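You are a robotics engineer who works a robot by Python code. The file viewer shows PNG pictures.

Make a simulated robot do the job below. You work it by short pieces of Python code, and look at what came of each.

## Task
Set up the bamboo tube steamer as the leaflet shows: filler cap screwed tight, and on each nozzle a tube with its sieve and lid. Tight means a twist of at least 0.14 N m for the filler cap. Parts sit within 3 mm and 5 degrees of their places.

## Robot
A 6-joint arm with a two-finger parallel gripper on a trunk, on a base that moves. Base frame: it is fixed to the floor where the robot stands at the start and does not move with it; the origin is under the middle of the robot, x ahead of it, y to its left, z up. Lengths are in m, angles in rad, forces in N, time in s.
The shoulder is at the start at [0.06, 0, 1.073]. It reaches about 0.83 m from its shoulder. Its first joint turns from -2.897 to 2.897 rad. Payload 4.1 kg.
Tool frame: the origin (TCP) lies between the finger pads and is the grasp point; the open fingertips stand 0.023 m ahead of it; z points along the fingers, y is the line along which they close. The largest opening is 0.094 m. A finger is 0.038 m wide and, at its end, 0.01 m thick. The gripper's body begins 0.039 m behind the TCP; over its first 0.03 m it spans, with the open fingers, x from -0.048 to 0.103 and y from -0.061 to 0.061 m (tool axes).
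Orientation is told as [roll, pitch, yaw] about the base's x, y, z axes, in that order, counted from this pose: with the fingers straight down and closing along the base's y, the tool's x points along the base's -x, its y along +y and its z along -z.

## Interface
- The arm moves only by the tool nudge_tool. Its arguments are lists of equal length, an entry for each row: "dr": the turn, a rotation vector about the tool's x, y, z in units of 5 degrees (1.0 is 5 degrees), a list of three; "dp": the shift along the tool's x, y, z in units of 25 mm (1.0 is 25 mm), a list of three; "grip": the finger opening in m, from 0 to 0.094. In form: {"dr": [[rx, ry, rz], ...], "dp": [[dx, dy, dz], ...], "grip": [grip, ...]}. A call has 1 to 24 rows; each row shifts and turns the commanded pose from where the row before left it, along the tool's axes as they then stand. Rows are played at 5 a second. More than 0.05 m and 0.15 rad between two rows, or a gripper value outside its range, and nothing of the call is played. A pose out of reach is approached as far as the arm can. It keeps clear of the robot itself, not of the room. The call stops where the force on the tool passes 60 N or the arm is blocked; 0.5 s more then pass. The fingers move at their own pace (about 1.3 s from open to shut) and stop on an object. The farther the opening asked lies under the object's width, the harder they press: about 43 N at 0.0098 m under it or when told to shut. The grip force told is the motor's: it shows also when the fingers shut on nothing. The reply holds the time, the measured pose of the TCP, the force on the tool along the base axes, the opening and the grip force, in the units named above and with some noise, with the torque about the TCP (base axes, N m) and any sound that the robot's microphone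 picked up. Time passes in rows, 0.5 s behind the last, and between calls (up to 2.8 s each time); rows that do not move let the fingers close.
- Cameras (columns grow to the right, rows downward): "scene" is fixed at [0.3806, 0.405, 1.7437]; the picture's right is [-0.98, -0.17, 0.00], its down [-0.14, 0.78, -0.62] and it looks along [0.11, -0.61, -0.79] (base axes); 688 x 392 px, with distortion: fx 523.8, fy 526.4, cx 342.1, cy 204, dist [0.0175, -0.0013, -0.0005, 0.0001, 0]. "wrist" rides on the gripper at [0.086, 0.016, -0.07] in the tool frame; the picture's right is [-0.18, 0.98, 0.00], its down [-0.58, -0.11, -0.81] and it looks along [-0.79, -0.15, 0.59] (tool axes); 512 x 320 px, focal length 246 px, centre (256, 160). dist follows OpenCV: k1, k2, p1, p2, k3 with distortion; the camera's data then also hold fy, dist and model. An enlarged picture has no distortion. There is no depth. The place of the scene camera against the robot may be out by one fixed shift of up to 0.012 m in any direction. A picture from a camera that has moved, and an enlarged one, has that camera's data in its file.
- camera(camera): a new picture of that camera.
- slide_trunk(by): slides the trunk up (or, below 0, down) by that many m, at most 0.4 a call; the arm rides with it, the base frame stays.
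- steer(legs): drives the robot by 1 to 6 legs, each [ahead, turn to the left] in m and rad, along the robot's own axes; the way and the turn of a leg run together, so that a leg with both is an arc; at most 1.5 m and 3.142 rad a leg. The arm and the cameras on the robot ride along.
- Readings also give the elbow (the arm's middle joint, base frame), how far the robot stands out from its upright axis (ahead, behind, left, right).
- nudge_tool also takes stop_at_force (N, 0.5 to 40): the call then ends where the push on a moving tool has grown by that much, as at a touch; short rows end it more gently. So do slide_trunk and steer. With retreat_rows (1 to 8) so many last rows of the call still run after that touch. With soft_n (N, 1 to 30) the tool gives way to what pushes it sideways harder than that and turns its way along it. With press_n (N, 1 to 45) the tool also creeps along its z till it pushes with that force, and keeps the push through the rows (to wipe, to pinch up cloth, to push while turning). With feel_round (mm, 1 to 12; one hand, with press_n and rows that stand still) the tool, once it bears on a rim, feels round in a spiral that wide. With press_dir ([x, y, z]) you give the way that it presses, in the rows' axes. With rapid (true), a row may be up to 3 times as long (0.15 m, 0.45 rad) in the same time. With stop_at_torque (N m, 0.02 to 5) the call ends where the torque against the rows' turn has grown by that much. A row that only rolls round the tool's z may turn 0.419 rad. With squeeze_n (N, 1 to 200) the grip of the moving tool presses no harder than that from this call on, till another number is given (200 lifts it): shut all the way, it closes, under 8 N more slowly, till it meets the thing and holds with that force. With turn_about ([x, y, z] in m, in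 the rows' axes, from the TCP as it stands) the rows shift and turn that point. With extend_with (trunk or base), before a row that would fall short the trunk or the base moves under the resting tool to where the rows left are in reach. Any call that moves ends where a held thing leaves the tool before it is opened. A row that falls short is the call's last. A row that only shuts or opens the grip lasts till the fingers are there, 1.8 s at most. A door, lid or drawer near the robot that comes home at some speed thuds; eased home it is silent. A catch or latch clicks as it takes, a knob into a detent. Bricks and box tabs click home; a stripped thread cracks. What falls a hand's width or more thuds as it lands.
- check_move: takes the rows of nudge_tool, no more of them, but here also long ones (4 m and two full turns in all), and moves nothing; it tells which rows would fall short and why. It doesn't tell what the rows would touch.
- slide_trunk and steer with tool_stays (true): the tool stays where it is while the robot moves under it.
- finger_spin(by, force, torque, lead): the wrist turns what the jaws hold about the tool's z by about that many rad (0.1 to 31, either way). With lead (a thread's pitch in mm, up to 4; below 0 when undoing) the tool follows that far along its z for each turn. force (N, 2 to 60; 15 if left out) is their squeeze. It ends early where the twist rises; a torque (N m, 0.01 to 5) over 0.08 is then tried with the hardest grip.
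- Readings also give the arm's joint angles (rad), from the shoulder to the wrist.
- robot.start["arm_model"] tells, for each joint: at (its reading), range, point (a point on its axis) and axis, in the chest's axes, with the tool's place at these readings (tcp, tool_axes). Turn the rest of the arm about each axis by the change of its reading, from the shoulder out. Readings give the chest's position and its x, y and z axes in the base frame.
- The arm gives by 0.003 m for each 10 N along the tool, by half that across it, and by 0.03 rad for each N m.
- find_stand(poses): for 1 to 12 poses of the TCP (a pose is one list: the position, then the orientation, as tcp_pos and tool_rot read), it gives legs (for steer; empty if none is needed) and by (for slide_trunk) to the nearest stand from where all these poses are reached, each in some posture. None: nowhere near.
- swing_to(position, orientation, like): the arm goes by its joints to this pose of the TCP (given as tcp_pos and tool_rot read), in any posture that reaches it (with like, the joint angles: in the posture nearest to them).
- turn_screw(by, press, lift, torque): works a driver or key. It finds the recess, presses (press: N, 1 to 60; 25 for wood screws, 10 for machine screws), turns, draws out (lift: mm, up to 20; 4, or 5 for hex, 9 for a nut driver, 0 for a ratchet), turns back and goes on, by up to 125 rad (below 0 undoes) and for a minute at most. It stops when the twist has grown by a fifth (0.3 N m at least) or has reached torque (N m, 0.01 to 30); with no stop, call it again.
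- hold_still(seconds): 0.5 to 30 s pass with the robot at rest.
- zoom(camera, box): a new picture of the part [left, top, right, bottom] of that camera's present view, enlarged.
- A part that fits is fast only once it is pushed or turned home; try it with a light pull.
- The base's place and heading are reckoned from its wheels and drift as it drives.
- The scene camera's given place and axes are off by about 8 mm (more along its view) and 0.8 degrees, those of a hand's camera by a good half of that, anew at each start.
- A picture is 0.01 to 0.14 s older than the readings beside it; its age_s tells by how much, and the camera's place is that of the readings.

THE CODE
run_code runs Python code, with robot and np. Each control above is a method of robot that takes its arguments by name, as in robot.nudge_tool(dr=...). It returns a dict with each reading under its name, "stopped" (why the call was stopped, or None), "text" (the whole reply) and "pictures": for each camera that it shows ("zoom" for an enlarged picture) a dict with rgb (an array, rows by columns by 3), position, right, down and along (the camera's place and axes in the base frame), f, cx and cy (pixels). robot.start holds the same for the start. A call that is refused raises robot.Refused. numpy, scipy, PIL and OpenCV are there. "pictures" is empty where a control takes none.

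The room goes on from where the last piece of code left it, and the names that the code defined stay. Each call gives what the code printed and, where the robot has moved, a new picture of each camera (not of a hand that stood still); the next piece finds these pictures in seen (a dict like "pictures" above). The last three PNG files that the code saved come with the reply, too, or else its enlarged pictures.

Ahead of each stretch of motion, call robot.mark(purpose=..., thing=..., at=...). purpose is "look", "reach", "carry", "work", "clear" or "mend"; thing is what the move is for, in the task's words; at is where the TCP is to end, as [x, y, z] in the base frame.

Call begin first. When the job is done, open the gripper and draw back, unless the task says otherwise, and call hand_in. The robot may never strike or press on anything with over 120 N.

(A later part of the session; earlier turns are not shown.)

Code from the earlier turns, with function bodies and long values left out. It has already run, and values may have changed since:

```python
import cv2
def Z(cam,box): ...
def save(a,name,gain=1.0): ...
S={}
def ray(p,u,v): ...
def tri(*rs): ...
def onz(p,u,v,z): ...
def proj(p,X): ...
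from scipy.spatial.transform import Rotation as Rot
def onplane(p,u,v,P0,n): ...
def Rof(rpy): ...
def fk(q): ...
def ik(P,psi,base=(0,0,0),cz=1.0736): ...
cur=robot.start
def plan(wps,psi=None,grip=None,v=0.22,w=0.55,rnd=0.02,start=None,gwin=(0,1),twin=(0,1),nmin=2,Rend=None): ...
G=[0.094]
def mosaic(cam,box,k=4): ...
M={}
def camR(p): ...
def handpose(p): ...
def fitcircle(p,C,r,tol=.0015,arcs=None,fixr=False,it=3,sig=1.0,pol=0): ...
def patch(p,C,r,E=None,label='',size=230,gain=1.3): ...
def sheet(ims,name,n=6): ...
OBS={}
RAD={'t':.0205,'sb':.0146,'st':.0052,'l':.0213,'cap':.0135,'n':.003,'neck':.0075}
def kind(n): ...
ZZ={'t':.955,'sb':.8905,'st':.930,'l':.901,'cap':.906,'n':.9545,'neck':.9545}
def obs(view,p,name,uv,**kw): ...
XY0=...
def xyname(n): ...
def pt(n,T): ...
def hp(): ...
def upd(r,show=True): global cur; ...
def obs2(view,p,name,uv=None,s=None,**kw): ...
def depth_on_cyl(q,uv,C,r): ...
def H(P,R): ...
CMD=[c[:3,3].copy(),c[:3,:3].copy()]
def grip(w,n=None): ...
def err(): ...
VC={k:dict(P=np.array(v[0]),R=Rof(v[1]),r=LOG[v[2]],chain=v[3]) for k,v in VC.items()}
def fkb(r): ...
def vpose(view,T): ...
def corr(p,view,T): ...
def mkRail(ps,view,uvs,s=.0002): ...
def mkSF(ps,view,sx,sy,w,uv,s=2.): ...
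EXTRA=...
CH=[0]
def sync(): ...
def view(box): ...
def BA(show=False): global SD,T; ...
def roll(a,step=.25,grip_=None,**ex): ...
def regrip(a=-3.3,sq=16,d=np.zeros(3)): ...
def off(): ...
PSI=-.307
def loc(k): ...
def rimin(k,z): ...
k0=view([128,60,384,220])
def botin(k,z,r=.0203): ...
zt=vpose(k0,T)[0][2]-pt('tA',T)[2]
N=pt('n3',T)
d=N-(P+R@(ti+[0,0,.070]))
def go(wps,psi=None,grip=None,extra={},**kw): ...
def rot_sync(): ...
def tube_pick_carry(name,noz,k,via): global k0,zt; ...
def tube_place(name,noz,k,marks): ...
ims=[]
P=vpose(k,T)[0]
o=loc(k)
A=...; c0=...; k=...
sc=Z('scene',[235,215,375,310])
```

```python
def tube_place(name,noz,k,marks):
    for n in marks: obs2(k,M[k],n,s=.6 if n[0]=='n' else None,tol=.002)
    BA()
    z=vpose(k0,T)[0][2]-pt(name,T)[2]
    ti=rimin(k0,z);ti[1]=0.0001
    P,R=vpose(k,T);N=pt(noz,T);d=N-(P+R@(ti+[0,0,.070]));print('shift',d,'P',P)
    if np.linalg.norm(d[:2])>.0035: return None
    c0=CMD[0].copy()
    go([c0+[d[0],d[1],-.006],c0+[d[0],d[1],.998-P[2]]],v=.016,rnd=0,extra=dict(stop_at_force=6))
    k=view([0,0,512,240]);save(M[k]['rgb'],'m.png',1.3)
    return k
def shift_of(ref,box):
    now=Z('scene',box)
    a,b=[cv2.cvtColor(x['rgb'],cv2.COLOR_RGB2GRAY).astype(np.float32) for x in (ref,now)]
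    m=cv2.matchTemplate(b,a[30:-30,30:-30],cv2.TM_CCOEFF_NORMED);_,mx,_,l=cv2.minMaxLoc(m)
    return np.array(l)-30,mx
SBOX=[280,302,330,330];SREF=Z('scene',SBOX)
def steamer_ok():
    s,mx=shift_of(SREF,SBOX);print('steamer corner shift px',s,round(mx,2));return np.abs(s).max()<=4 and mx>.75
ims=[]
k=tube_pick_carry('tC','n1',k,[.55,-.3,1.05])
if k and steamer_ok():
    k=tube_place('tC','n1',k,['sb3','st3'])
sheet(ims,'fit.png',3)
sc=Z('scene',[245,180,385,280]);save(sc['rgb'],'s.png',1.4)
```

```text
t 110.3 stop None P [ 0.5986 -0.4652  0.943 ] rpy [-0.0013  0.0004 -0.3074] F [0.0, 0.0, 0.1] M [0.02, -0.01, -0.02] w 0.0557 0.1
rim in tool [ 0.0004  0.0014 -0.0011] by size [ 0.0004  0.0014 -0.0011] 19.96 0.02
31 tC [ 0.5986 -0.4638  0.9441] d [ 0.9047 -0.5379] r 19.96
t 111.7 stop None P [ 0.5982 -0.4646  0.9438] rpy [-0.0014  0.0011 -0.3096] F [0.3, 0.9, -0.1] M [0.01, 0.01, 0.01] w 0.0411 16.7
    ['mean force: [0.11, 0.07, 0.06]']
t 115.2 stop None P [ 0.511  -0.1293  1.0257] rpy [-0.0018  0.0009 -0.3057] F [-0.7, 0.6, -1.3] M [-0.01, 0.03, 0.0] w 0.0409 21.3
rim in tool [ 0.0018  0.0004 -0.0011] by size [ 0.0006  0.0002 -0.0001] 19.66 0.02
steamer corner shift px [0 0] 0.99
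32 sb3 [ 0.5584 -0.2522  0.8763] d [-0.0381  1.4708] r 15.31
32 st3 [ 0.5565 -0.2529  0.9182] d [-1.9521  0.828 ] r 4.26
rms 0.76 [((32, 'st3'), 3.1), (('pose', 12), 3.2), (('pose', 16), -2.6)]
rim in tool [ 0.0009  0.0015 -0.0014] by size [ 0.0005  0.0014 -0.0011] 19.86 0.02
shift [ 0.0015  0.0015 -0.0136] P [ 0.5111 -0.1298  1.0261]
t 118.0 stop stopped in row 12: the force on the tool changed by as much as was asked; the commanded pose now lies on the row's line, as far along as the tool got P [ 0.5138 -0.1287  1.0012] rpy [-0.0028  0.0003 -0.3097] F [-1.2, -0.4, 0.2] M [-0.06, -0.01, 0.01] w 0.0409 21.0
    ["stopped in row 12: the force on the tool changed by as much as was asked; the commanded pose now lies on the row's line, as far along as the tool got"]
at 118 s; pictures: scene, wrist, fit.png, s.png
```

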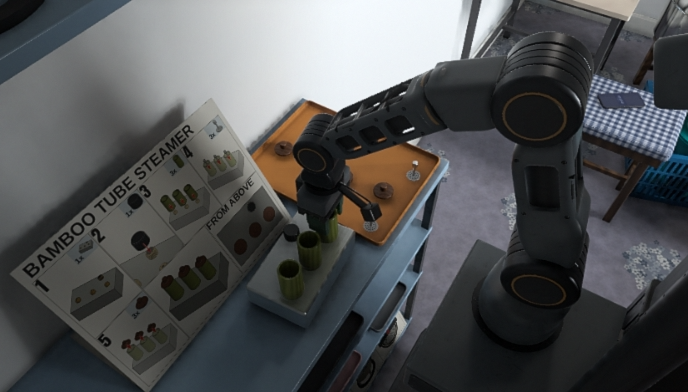

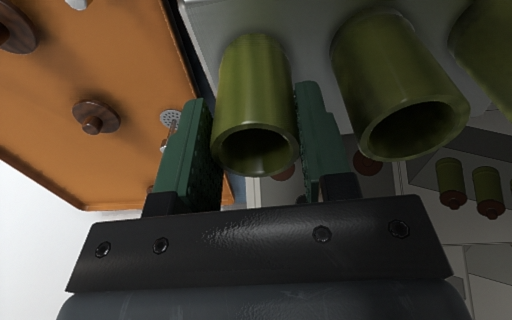

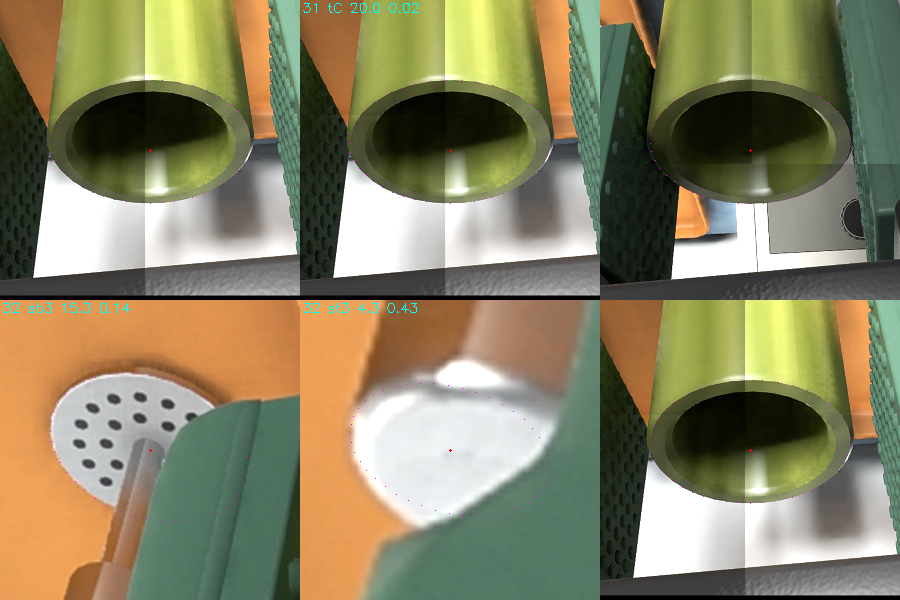

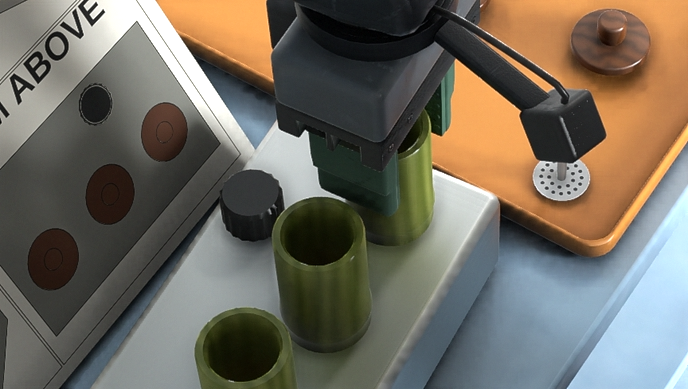

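```python
del OBS[32,'st3'];OBS[32,'sb3']=OBS[32,'sb3'][:2]+(3.,)
ims=[];obs2(k,M[k],'lB');BA();P=vpose(k,T)[0];o=loc(k);print(P,o)
robot.mark(purpose='clear',thing='tube',at=[P[0],P[1],1.04])
grip(.050)
A=pt('st2',T)
robot.mark(purpose='reach',thing='sieve',at=list(A+[0,0,.017]))
c0=CMD[0].copy()
go([c0+[0,0,.047],np.r_[A[:2]+[.012,.012],1.04]-o,np.r_[A[:2],1.0]-o,A+[0,0,.047]-o],PSI,grip=.030,gwin=(.3,1),v=.14,rnd=.012);CH[0]+=1
k=view([128,0,512,160]);obs2(k,M[k],'sb2',tol=.002);obs2(k,M[k],'st2',tol=.0015);save(M[k]['rgb'],'m.png',1.3)
ZZ['u']=1.0015;RAD['u']=.01995;T['z','u']=np.array([1.0015])
for i in '123': XY0['u'+i]=tuple(T['xy','n'+i]);T['xy','u'+i]=T['xy','n'+i].copy()
S['u1']=Z('scene',[260,195,374,260]);S['u3']=Z('scene',[240,225,354,290])
obs2('S',S['u1'],'u1');obs2('S',S['u1'],'u2');obs2('S',S['u3'],'u3')
EXTRA.append(lambda T:np.concatenate([(T['xy','u'+i]-T['xy','n'+i])/.0006 for i in '123']))
BA()
for i in '123': print(pt('u'+i,T),pt('n'+i,T))
q=corr(M[22],22,T);print('inner',[fitcircle(q,pt('tA',T),r,tol=.0005,arcs=[(70,110),(250,290),(170,190)])[1] for r in (.0168,.0158)])
sheet(ims,'fit.png',3)
```

```text
33 lB [ 0.5127 -0.3146  0.8859] d [ 0.6872 -0.8373] r 21.65
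rms 0.73 [(('pose', 12), 3.2), (('pose', 16), -2.6)]
[ 0.5131 -0.1286  1.0012] [-0.0013 -0.0002 -0.    ]
t 118.8 stop None P [ 0.5143 -0.128   1.0008] rpy [-0.0026 -0.     -0.309 ] F [-0.2, 0.1, 0.5] M [-0.04, -0.01, 0.02] w 0.05 0.1
    ['mean force: [-0.73, -0.22, 0.68]']
t 121.2 stop None P [ 0.4353 -0.1994  0.9648] rpy [ 0.0039  0.003  -0.3065] F [-0.2, 0.1, -0.3] M [-0.04, 0.03, 0.0] w 0.0296 0.1
34 sb2 [ 0.4357 -0.1991  0.8764] d [-0.3215  0.7232] r 14.98
34 st2 [ 0.4354 -0.1989  0.9183] d [-0.6225  0.896 ] r 5.83
S u1 [ 0.5123 -0.1278  1.0015] d [0.4187 0.2548] r 19.99
S u2 [ 0.5312 -0.0648  1.0015] d [-0.5104  0.2625] r 20.03
S u3 [ 0.5515 -0.0027  1.0015] d [-0.1123 -0.5632] r 20.02
rms 0.72 [(('pose', 12), 3.2), (('pose', 16), -2.6)]
[ 0.5122 -0.1279  1.0014] [ 0.5119 -0.1281  0.9439]
[ 0.5313 -0.0649  1.0014] [ 0.5317 -0.0651  0.9439]
[ 0.5515 -0.0026  1.0014] [ 0.5516 -0.0022  0.9439]
inner [np.float64(0.017071307186693203), np.float64(0.015485318354947583)]
at 121 s; pictures: scene, wrist, m.png, fit.png
```

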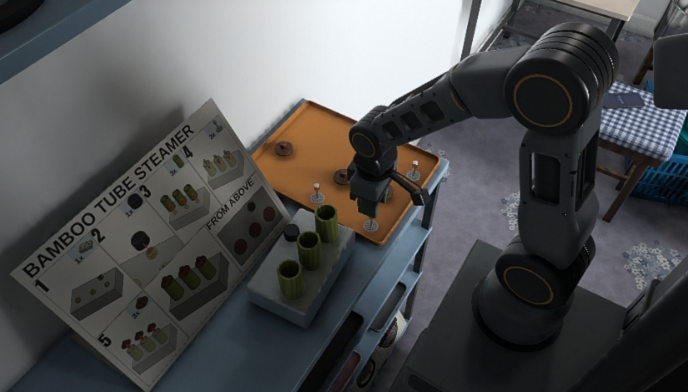

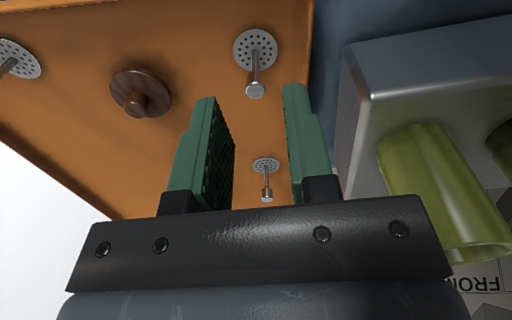

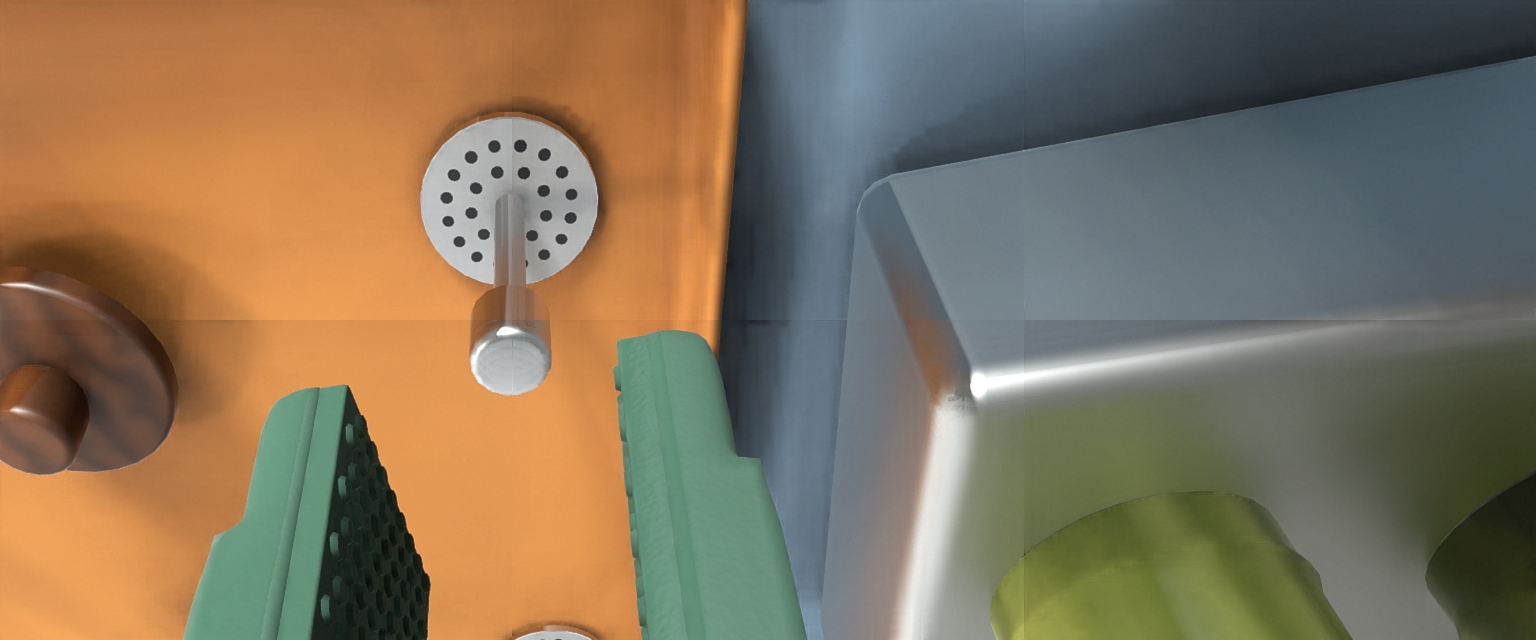

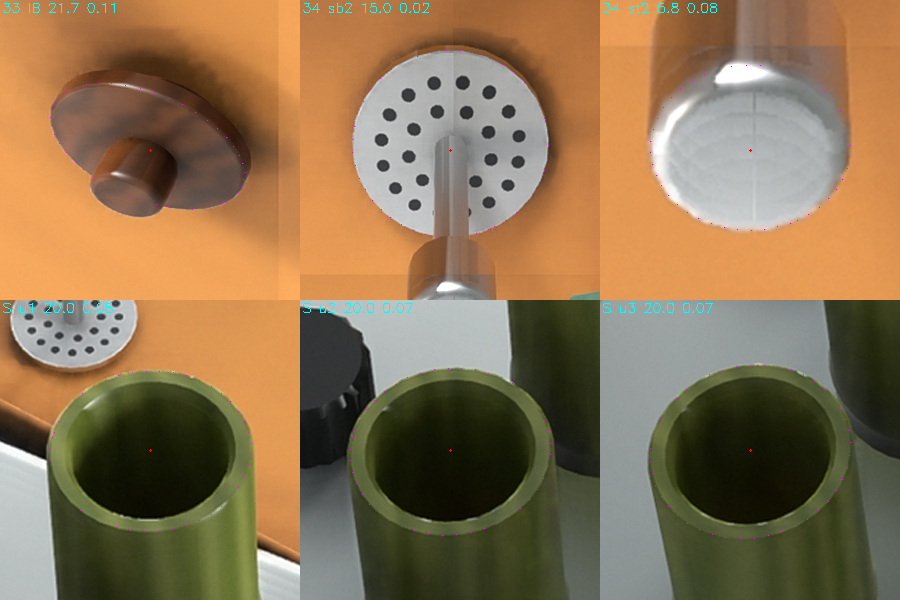

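```python
def circ_in(k,z,r,guess=(0,0),**kw):
    P,R=vpose(k,T);q=corr(M[k],k,T)
    C,r1,e,E=fitcircle(q,P+R@[guess[0],guess[1],z],r,**kw)
    ims.append(patch(q,C,r1,size=300));print('in tool',R.T@(C-P),round(r1*1e3,2),round(e*1e3,2))
    return R.T@(C-P)
def sieve_pick_carry(i,u,k,vias):
    global k0
    A=pt('st'+i,T);o=loc(k);rot_sync()
    go([A+[0,0,.016]-o],PSI,v=.05)
    k0=view([192,20,320,180]);obs2(k0,M[k0],'sb'+i,tol=.002);obs2(k0,M[k0],'st'+i)
    P,R=vpose(k0,T);ti=circ_in(k0,P[2]-pt('sb'+i,T)[2],.015,tol=.002)
    if np.linalg.norm(ti[:2])>.003: return None
    grip(0.0,14)
    if not .008<cur['gripper_width']<.014: return None
    U=pt(u,T)
    robot.mark(purpose='carry',thing='sieve',at=[U[0],U[1],1.026])
    c0=CMD[0].copy()
    go([c0+[0,0,.10]]+vias+[np.r_[U[:2],1.092]-o,np.r_[U[:2],1.072]-o],PSI,v=.18,rnd=.012);CH[0]+=1
    k=view([0,0,512,160]);save(M[k]['rgb'][:,256:1792],'m.png',1.3)
    return k
ims=[]
k=sieve_pick_carry('2','u3',k,[[.47,-.15,1.095]])
sc=Z('scene',[240,215,354,290]);save(sc['rgb'],'s.png',1.6)
sheet(ims,'fit.png',3)
```

```text
t 122.5 stop None P [ 0.4359 -0.1996  0.9359] rpy [-0.0058 -0.0016 -0.3083] F [0.8, 1.1, -0.4] M [0.01, -0.03, 0.04] w 0.0296 0.1
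35 sb2 [ 0.4356 -0.2007  0.8763] d [-0.2982 -0.9559] r 15.12
35 st2 [ 0.4365 -0.2011  0.9181] d [ 0.6513 -1.4082] r 5.08
in tool [ 0.0001 -0.0007  0.0596] 15.12 0.03
t 124.2 stop None P [ 0.436  -0.1995  0.9357] rpy [-0.0062 -0.0023 -0.3082] F [-0.2, -0.8, 0.0] M [-0.01, 0.0, -0.01] w 0.0109 14.6
    ['mean force: [0.05, 0.0, -0.03]']
t 127.3 stop None P [ 0.5516 -0.0034  1.0715] rpy [-0.0075 -0.0014 -0.307 ] F [0.4, 0.3, -0.4] M [0.02, 0.02, -0.01] w 0.0105 13.9
at 127 s; pictures: scene, wrist, m.png, s.png, fit.png
```

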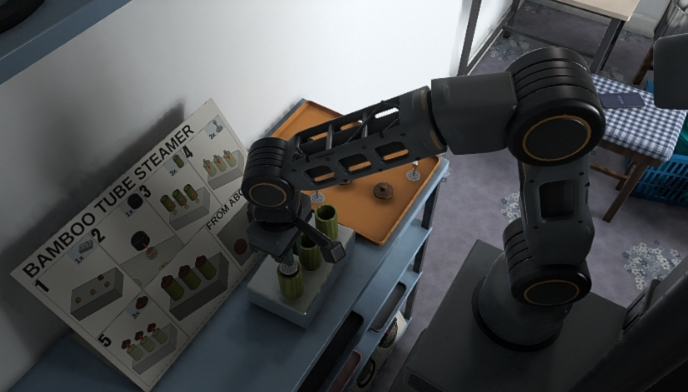

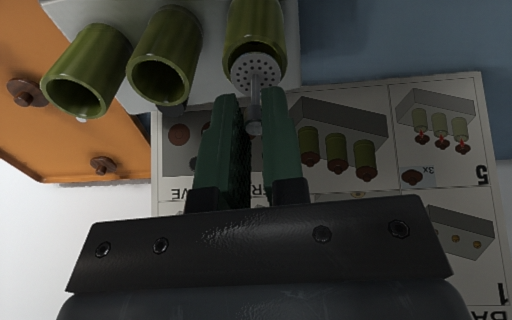

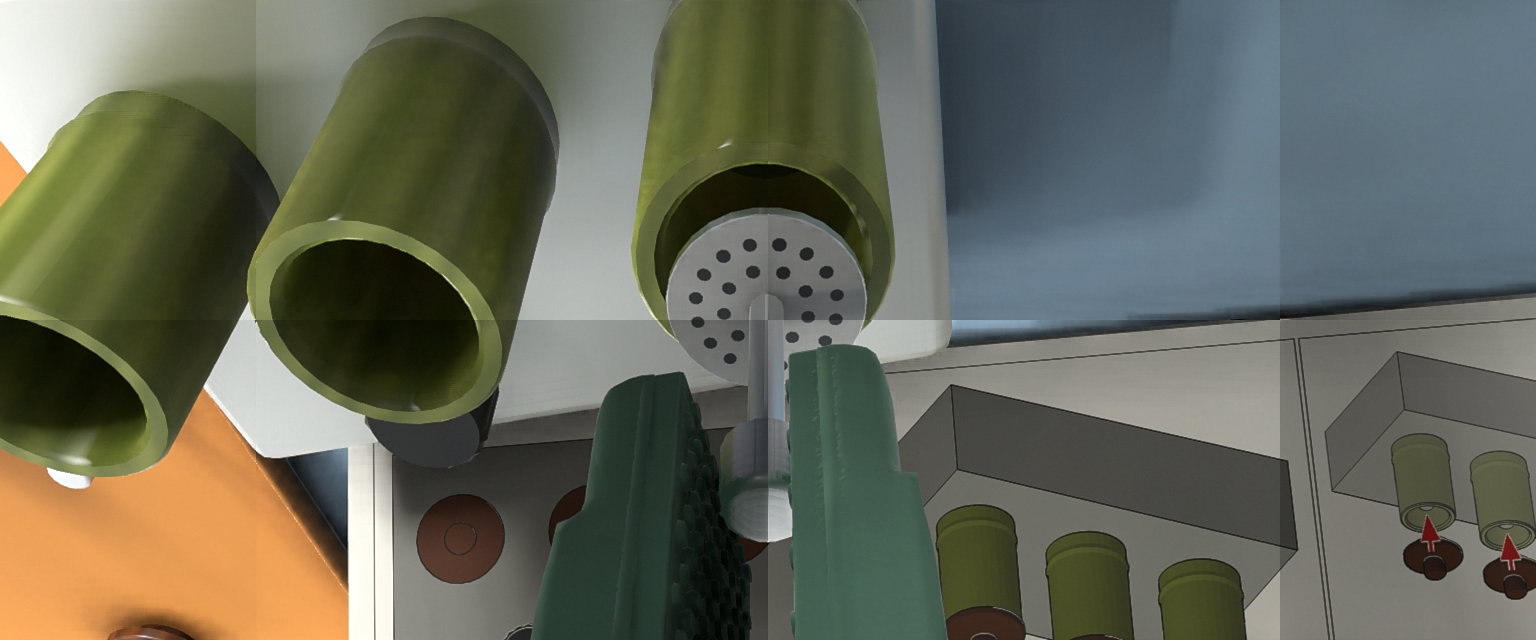

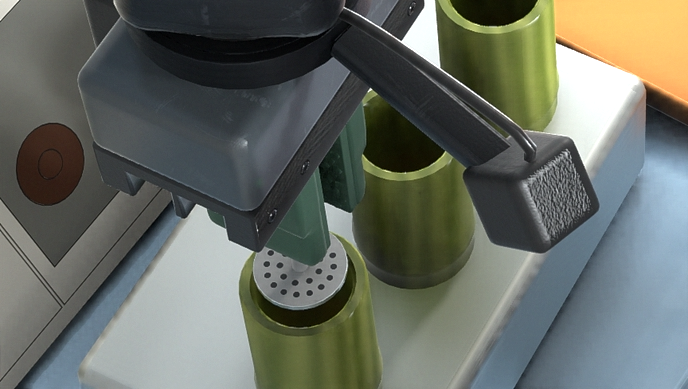

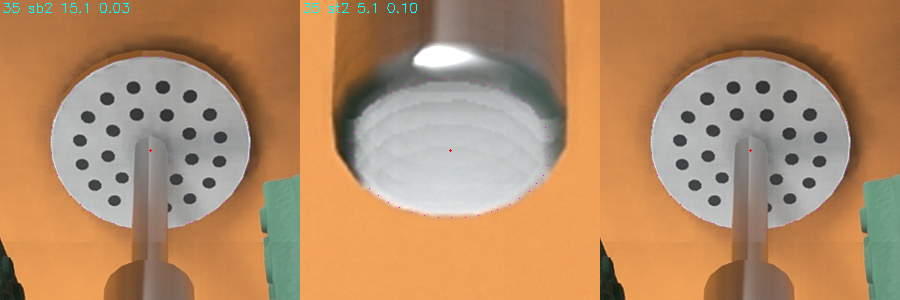

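```python
def sieve_insert(i,u,k,others,sc):
    for n in others: obs2(k,M[k],n,s=1.,tol=.0015)
    obs2(k,M[k],u,s=1.,r=.0170,tol=.0012,arcs=[(-100,100)],fixr=True)
    BA()
    z=vpose(k0,T)[0][2]-pt('sb'+i,T)[2]
    ti=circ_in(k,z,.015,tol=.0015,arcs=[(-140,-30),(30,140)])
    P,R=vpose(k,T);U=pt(u,T);D=P+R@ti
    qs=corr(sc,'S',T);Cs,r,e,E=fitcircle(qs,D,.015,tol=.0015,arcs=[(-100,-30),(30,110)],fixr=True);ims.append(patch(qs,Cs,r,size=300))
    print('disc',D,'scene',Cs,'tube',U)
    Rm=Rot.from_matrix([R,Rof(cur['tool_rot']),vpose(k0,T)[1]]).mean().as_matrix()
    Rn=Rof([0,0,PSI])@Rm.T@R
    d=U-(P+Rn@ti);print('shift',d,'P',P)
    if np.linalg.norm(d[:2])>.0035: return None
    CMD[1]=Rm;c0=CMD[0].copy()
    go([c0+[d[0],d[1],-.004],c0+[d[0],d[1],U[2]+.023+.0015-P[2]]],PSI,twin=(0,.12),v=.02,rnd=0,extra=dict(stop_at_force=3));CH[0]+=1
    k=view([0,0,384,160]);save(M[k]['rgb'],'m.png',1.6)
    return k
ims=[]
k=sieve_insert('2','u3',k,['u1','u2'],sc)
sc=Z('scene',[240,225,354,300]);save(sc['rgb'],'s.png',1.6)
sheet(ims,'fit.png',3)
```

```text
36 u1 [ 0.5124 -0.1296  1.0014] d [ 0.1874 -1.7156] r 20.05
36 u2 [ 0.5313 -0.0663  1.0014] d [ 0.0261 -1.4148] r 20.04
36 u3 [ 0.5517 -0.0044  1.0014] d [ 0.2529 -1.8388] r 17.0
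rms 0.72 [(('pose', 12), 3.2), (('pose', 16), -2.6)]
in tool [0.0011 0.0005 0.0588] 15.12 0.12
disc [ 0.5508 -0.002   1.0125] scene [ 0.5509 -0.0015  1.0125] tube [ 0.5517 -0.0032  1.0015]
shift [ 0.0009 -0.0015 -0.011 ] P [ 0.5517 -0.0024  1.0713]
t 130.6 stop None P [ 0.5527 -0.0013  1.0286] rpy [ 0.0032  0.0024 -0.3064] F [-0.8, 1.1, 0.0] M [0.01, -0.01, 0.02] w 0.0105 13.8
at 131 s; pictures: scene, wrist, m.png, s.png, fit.png
```

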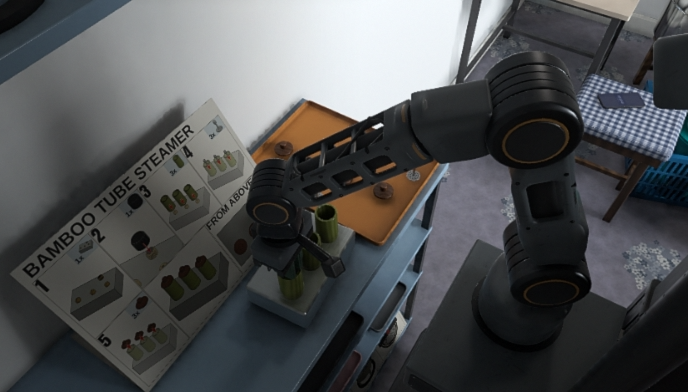

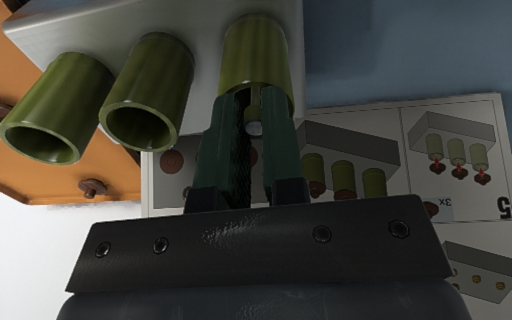

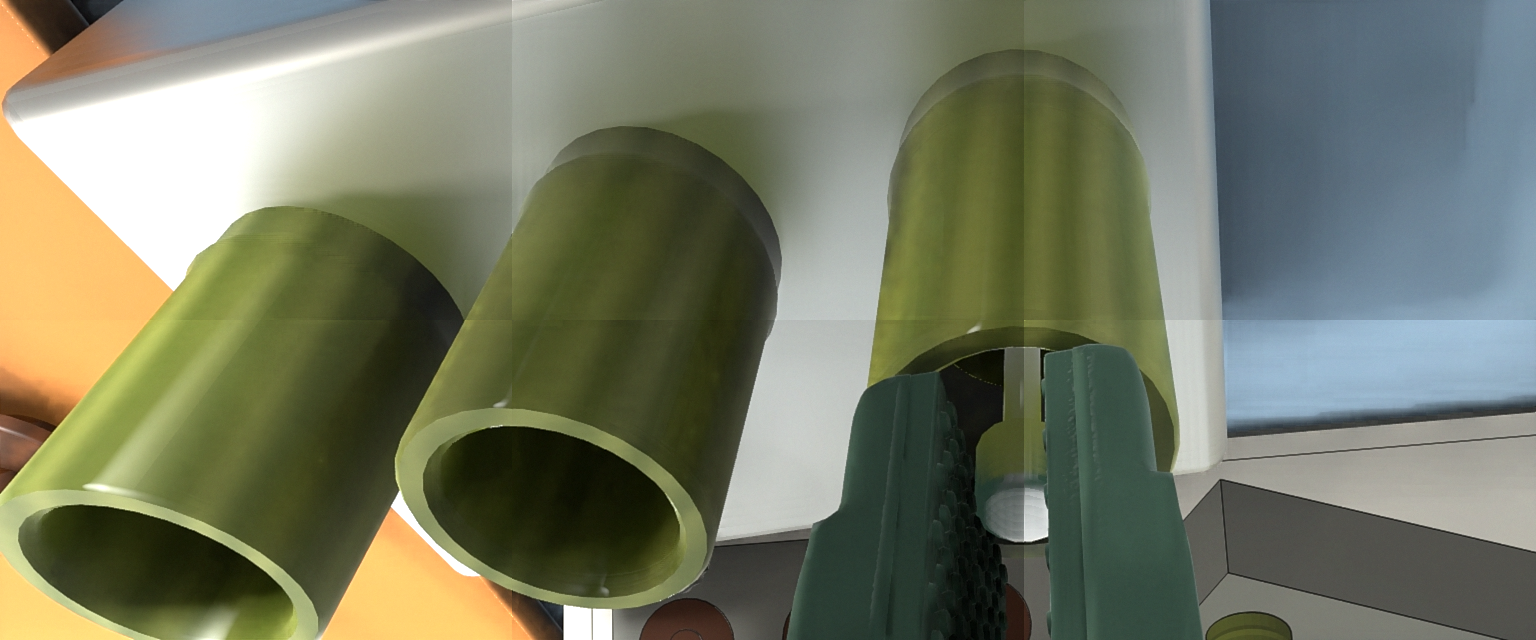

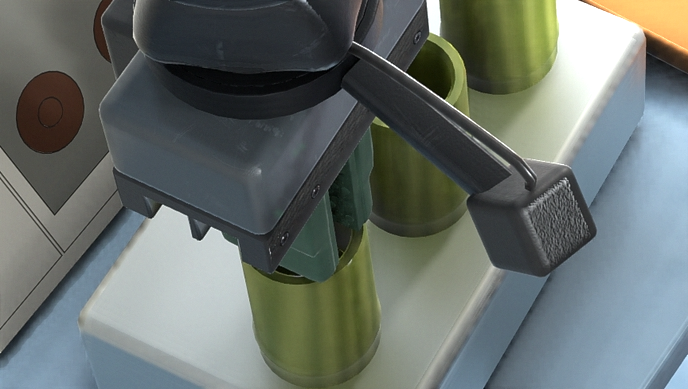

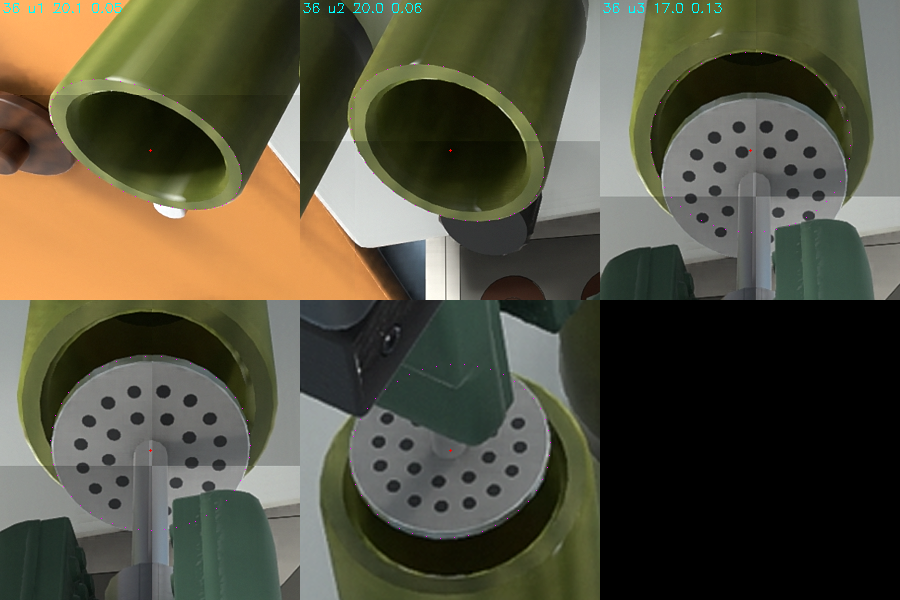

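```python
ims=[]
for n in ['u1','u2']: obs2(k,M[k],n,s=1.,tol=.002)
BA();P=vpose(k,T)[0];o=loc(k);print(P,o)
robot.mark(purpose='clear',thing='sieve',at=[P[0],P[1],1.045])
grip(.030)
kk=view([192,40,320,120]);rel=M[kk]['rgb']
A=pt('st3',T)
robot.mark(purpose='reach',thing='sieve',at=list(A+[0,0,.016]))
c0=CMD[0].copy()
go([c0+[0,0,.024],np.r_[A[:2]+[0,.04],1.045]-o,np.r_[A[:2],1.0]-o,A+[0,0,.047]-o],PSI,v=.18,rnd=.012);CH[0]+=1
k=view([128,0,384,160]);obs2(k,M[k],'sb3',tol=.0025);obs2(k,M[k],'st3',tol=.0015);BA();save(M[k]['rgb'],'m.png',1.3)
sc=Z('scene',[250,235,330,285]);save(np.hstack([cv2.resize(rel,(622,389)),cv2.resize(sc['rgb'],(688,389))]),'s.png',2.2)
sheet(ims,'fit.png',4)
```

```text
37 u1 [ 0.5128 -0.1272  1.0015] d [0.4061 0.7317] r 20.06
37 u2 [ 0.5318 -0.0638  1.0015] d [0.4193 1.1258] r 20.1
rms 0.72 [(('pose', 12), 3.2), (('pose', 16), -2.6)]
[ 0.5526 -0.0028  1.0281] [-0.0015  0.0008  0.0009]
t 131.6 stop None P [ 0.5528 -0.0011  1.0282] rpy [ 0.0031  0.0027 -0.3063] F [-0.5, -0.7, 0.2] M [0.0, 0.03, -0.01] w 0.0297 0.0
    ['mean force: [-0.04, -0.13, 0.16]']
t 134.5 stop None P [ 0.5598 -0.2529  0.9643] rpy [ 0.003   0.0041 -0.3074] F [-0.8, -0.5, 0.4] M [0.02, -0.01, -0.01] w 0.0297 0.1
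39 sb3 [ 0.5582 -0.2541  0.8763] d [-0.2404 -0.4301] r 15.0
39 st3 [ 0.558  -0.2539  0.9183] d [-0.4233 -0.278 ] r 5.75
rms 0.72 [(('pose', 12), 3.2), (('pose', 16), -2.6)]
at 134 s; pictures: scene, wrist, m.png, s.png, fit.png
```

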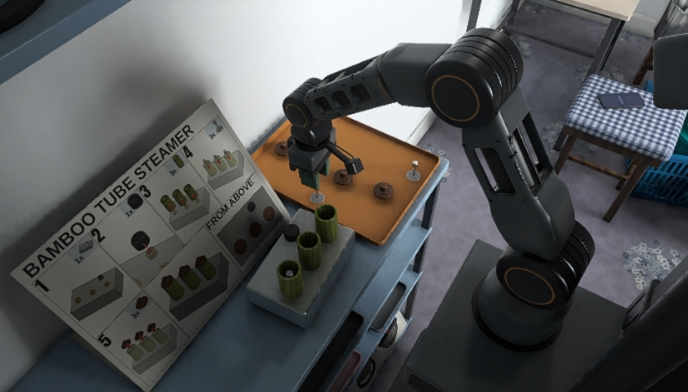

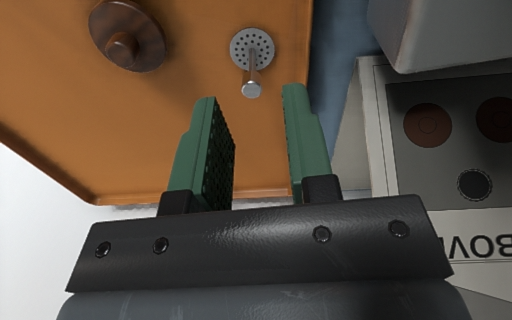

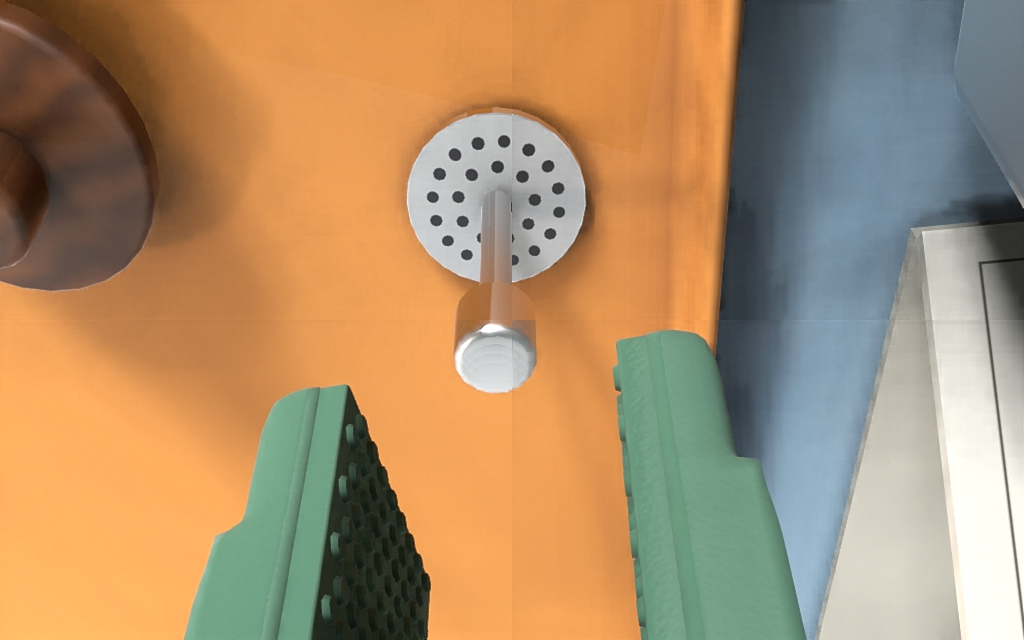

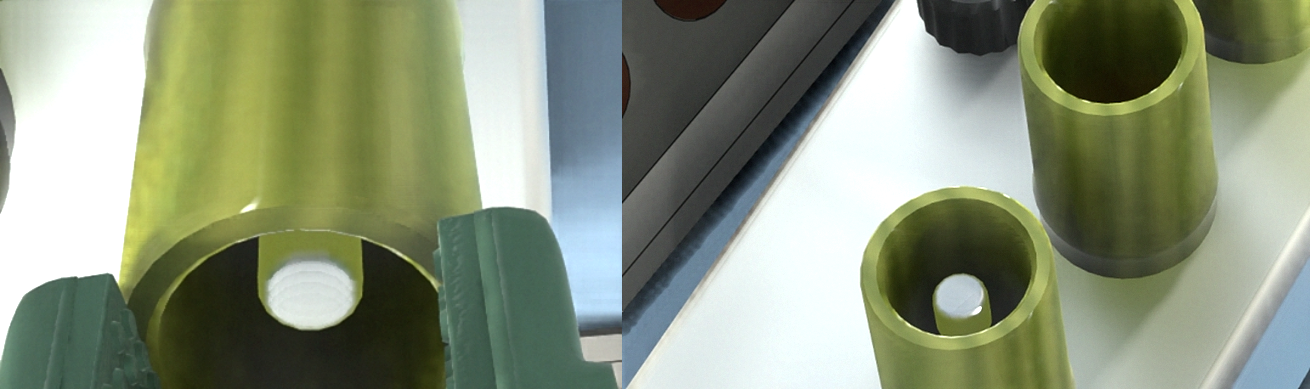

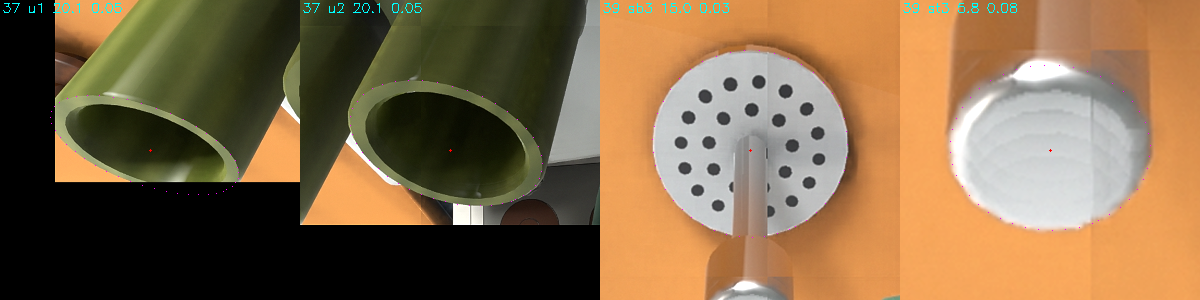

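```python
def knob_check(kk,sc,u):
    U=pt(u,T);q=corr(M[kk],kk,T);qs=corr(sc,'S',T);rs=[];rr=[]
    for c_ in (q,qs):
        C,r,e,E=fitcircle(c_,U-[0,0,.012],.0050,tol=.002,pol=-1);ims.append(patch(c_,C,r,size=300))
        d=C-c_['position'];rs.append((c_['position'],d/np.linalg.norm(d)))
    X,e=tri(*rs);Cr=fitcircle(qs,U,.01995)[0]
    print('knob top - rim centre (mm)',(X-Cr)*1e3,'rim - nozzle',(Cr-pt('n'+u[1],T))*1e3,e)
ims=[];knob_check(kk,sc,'u3')
def rot_sync():
    CMD[1]=Rot.from_matrix([hp()[1],Rof(cur['tool_rot']),CMD[1]]).mean(weights=[1,1,2]).as_matrix()
k=sieve_pick_carry('3','u2',k,[[.55,-.215,1.095]])
sc=Z('scene',[255,190,369,265]);save(sc['rgb'],'s.png',1.6)
sheet(ims,'fit.png',5)
```

```text
knob top - rim centre (mm) [-0.1855  1.3861 -9.7372] rim - nozzle [ 0.4188 -0.5495 57.5019] [np.float64(9.490768432608621e-05), np.float64(9.49076843261177e-05)]
t 135.7 stop None P [ 0.5589 -0.2545  0.934 ] rpy [ 0.0021  0.0033 -0.3054] F [0.3, 0.1, 0.9] M [0.01, -0.02, -0.01] w 0.0297 0.0
40 sb3 [ 0.5599 -0.2538  0.8763] d [ 1.4379 -0.0868] r 15.11
40 st3 [ 0.5596 -0.2537  0.9183] d [1.1243 0.0926] r 5.98
in tool [-0.0009  0.0008  0.0577] 15.1 0.03
t 137.6 stop None P [ 0.5577 -0.2543  0.9339] rpy [ 0.0016  0.0041 -0.3061] F [-0.1, 0.2, 0.4] M [0.03, 0.02, 0.01] w 0.0107 14.1
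    ['mean force: [0.0, 0.01, 0.07]']
t 140.4 stop None P [ 0.5304 -0.067   1.0726] rpy [ 0.001   0.0036 -0.3076] F [1.0, -0.3, 0.2] M [0.01, 0.05, -0.02] w 0.0107 14.0
at 140 s; pictures: scene, wrist, m.png, s.png, fit.png
```

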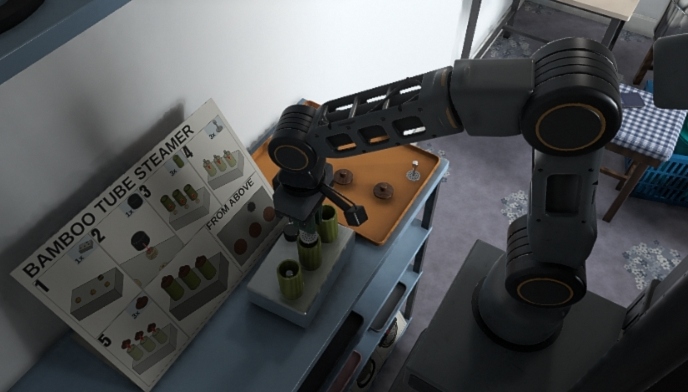

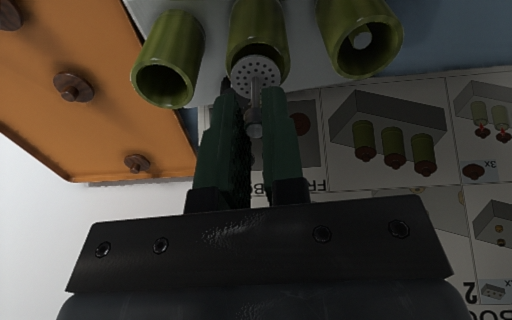

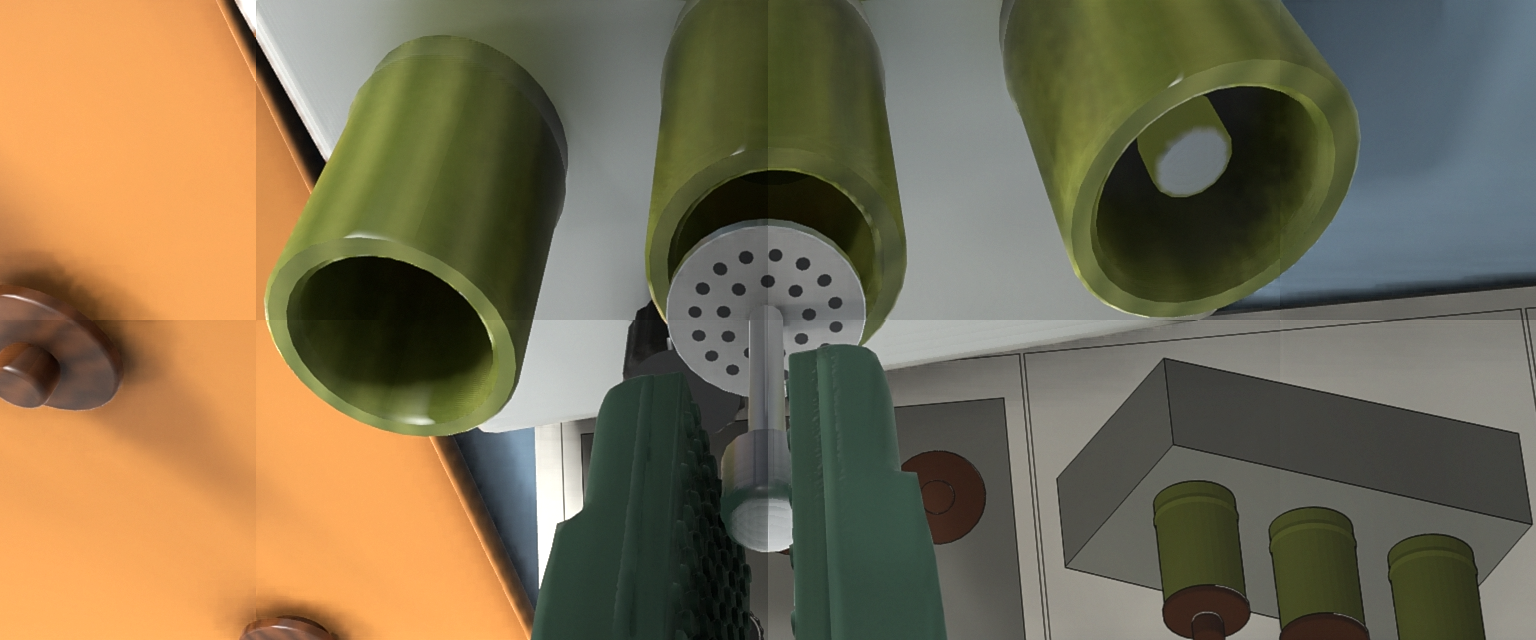

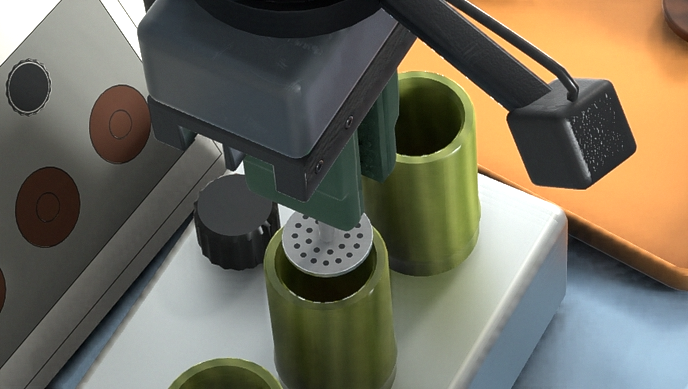

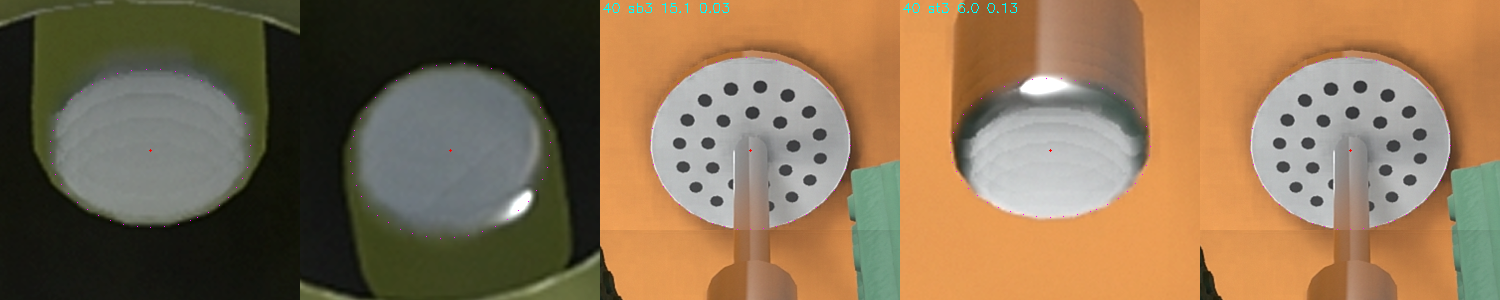

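```python
def sieve_insert(i,u,k,others,sc):
    for n in others: obs2(k,M[k],n,s=1.5,tol=.002)
    obs2(k,M[k],u,s=1.,r=.0170,tol=.0015,arcs=[(-100,100)],fixr=True)
    BA()
    z=vpose(k0,T)[0][2]-pt('sb'+i,T)[2]
    ti=circ_in(k,z,.015,tol=.0015,arcs=[(-140,-30),(30,140)])
    P,R=vpose(k,T);U=pt(u,T);D=P+R@ti
    qs=corr(sc,'S',T);Cs,r,e,E=fitcircle(qs,D,.015,tol=.0015,arcs=[(-100,-30),(30,110)],fixr=True);ims.append(patch(qs,Cs,r,size=300))
    print('disc',D,'scene',Cs,'tube',U)
    d=U-D;print('shift',d,'P',P)
    if np.linalg.norm(d[:2])>.0035 or np.linalg.norm(Cs-D)>.0015: return None
    c0=CMD[0].copy()
    go([c0+[d[0],d[1],-.004],c0+[d[0],d[1],U[2]+.023+.0015-P[2]]],v=.02,rnd=0,extra=dict(stop_at_force=3));CH[0]+=1
    if cur['stopped']: return None
    k=view([0,0,512,160]);save(M[k]['rgb'][:,256:1792],'m0.png',1.6)
    return k
ims=[]
k=sieve_insert('3','u2',k,['u1','u3'],sc)
if k:
    for n in ['u1','u3']: obs2(k,M[k],n,s=2.,tol=.002)
    BA();P=vpose(k,T)[0];o=loc(k);print(P,o)
    robot.mark(purpose='clear',thing='sieve',at=[P[0],P[1],1.045])
    grip(.030)
    kk=view([192,40,320,120]);rel=M[kk]['rgb']
    A=pt('st1',T)
    robot.mark(purpose='reach',thing='sieve',at=list(A+[0,0,.016]))
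    c0=CMD[0].copy()
    go([c0+[0,0,.024],[.44,-.22,1.04],np.r_[A[:2],0.99]-o,A+[0,0,.047]-o],PSI,v=.18,rnd=.012);CH[0]+=1
    k=view([128,0,384,160]);obs2(k,M[k],'sb1',tol=.0025);obs2(k,M[k],'st1',tol=.0015);BA()
    sc=Z('scene',[270,210,350,260]);save(np.hstack([cv2.resize(rel,(622,389)),cv2.resize(sc['rgb'],(688,389))]),'s.png',2.2)
    knob_check(kk,sc,'u2')
sheet(ims,'fit.png',6)
```

```text
41 u1 [ 0.5135 -0.1295  1.0015] d [ 1.0177 -1.5553] r 20.11
41 u3 [ 0.5533 -0.0035  1.0015] d [ 1.5258 -0.3796] r 20.06
41 u2 [ 0.5326 -0.0665  1.0015] d [ 1.1627 -1.6563] r 17.0
rms 0.73 [(('pose', 12), 3.2), (('pose', 16), -2.6)]
in tool [0.0003 0.0001 0.0572] 15.08 0.15
disc [ 0.5294 -0.066   1.0145] scene [ 0.5298 -0.0651  1.0145] tube [ 0.5315 -0.0652  1.0015]
shift [ 0.0021  0.0008 -0.013 ] P [ 0.5298 -0.0664  1.0717]
t 143.8 stop None P [ 0.5328 -0.0652  1.0252] rpy [ 0.0022  0.0047 -0.3061] F [0.3, 0.3, 0.0] M [0.01, 0.0, -0.02] w 0.0107 14.2
42 u1 [ 0.5122 -0.1276  1.0015] d [-0.2361  0.5764] r 19.89
42 u3 [ 0.5516 -0.0027  1.0015] d [-0.24    0.3795] r 19.89
rms 0.72 [(('pose', 12), 3.2), (('pose', 16), -2.6)]
[ 0.5327 -0.0655  1.0254] [-0.001   0.0005 -0.0006]
t 144.8 stop None P [ 0.5328 -0.0652  1.0251] rpy [ 0.0021  0.0048 -0.3061] F [0.0, 0.2, 0.7] M [-0.03, -0.03, 0.0] w 0.0299 0.0
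    ['mean force: [0.03, 0.14, -0.23]']
t 148.1 stop None P [ 0.362  -0.3499  0.9663] rpy [ 0.0021  0.0026 -0.3069] F [0.2, 0.4, 0.4] M [0.02, 0.0, 0.01] w 0.0299 0.1
44 sb1 [ 0.362  -0.3493  0.8763] d [ 1.4796 -0.3838] r 15.02
44 st1 [ 0.3618 -0.3492  0.9182] d [ 1.3075 -0.2901] r 5.77
rms 0.72 [(('pose', 12), 3.2), (('pose', 16), -2.6)]
knob top - rim centre (mm) [  0.8277  -0.6894 -12.3766] rim - nozzle [ 0.6103 -0.3262 57.4698] [np.float64(0.00014480365480462398), np.float64(0.000144803654804656)]
at 148 s; pictures: scene, wrist, m0.png, s.png, fit.png
```

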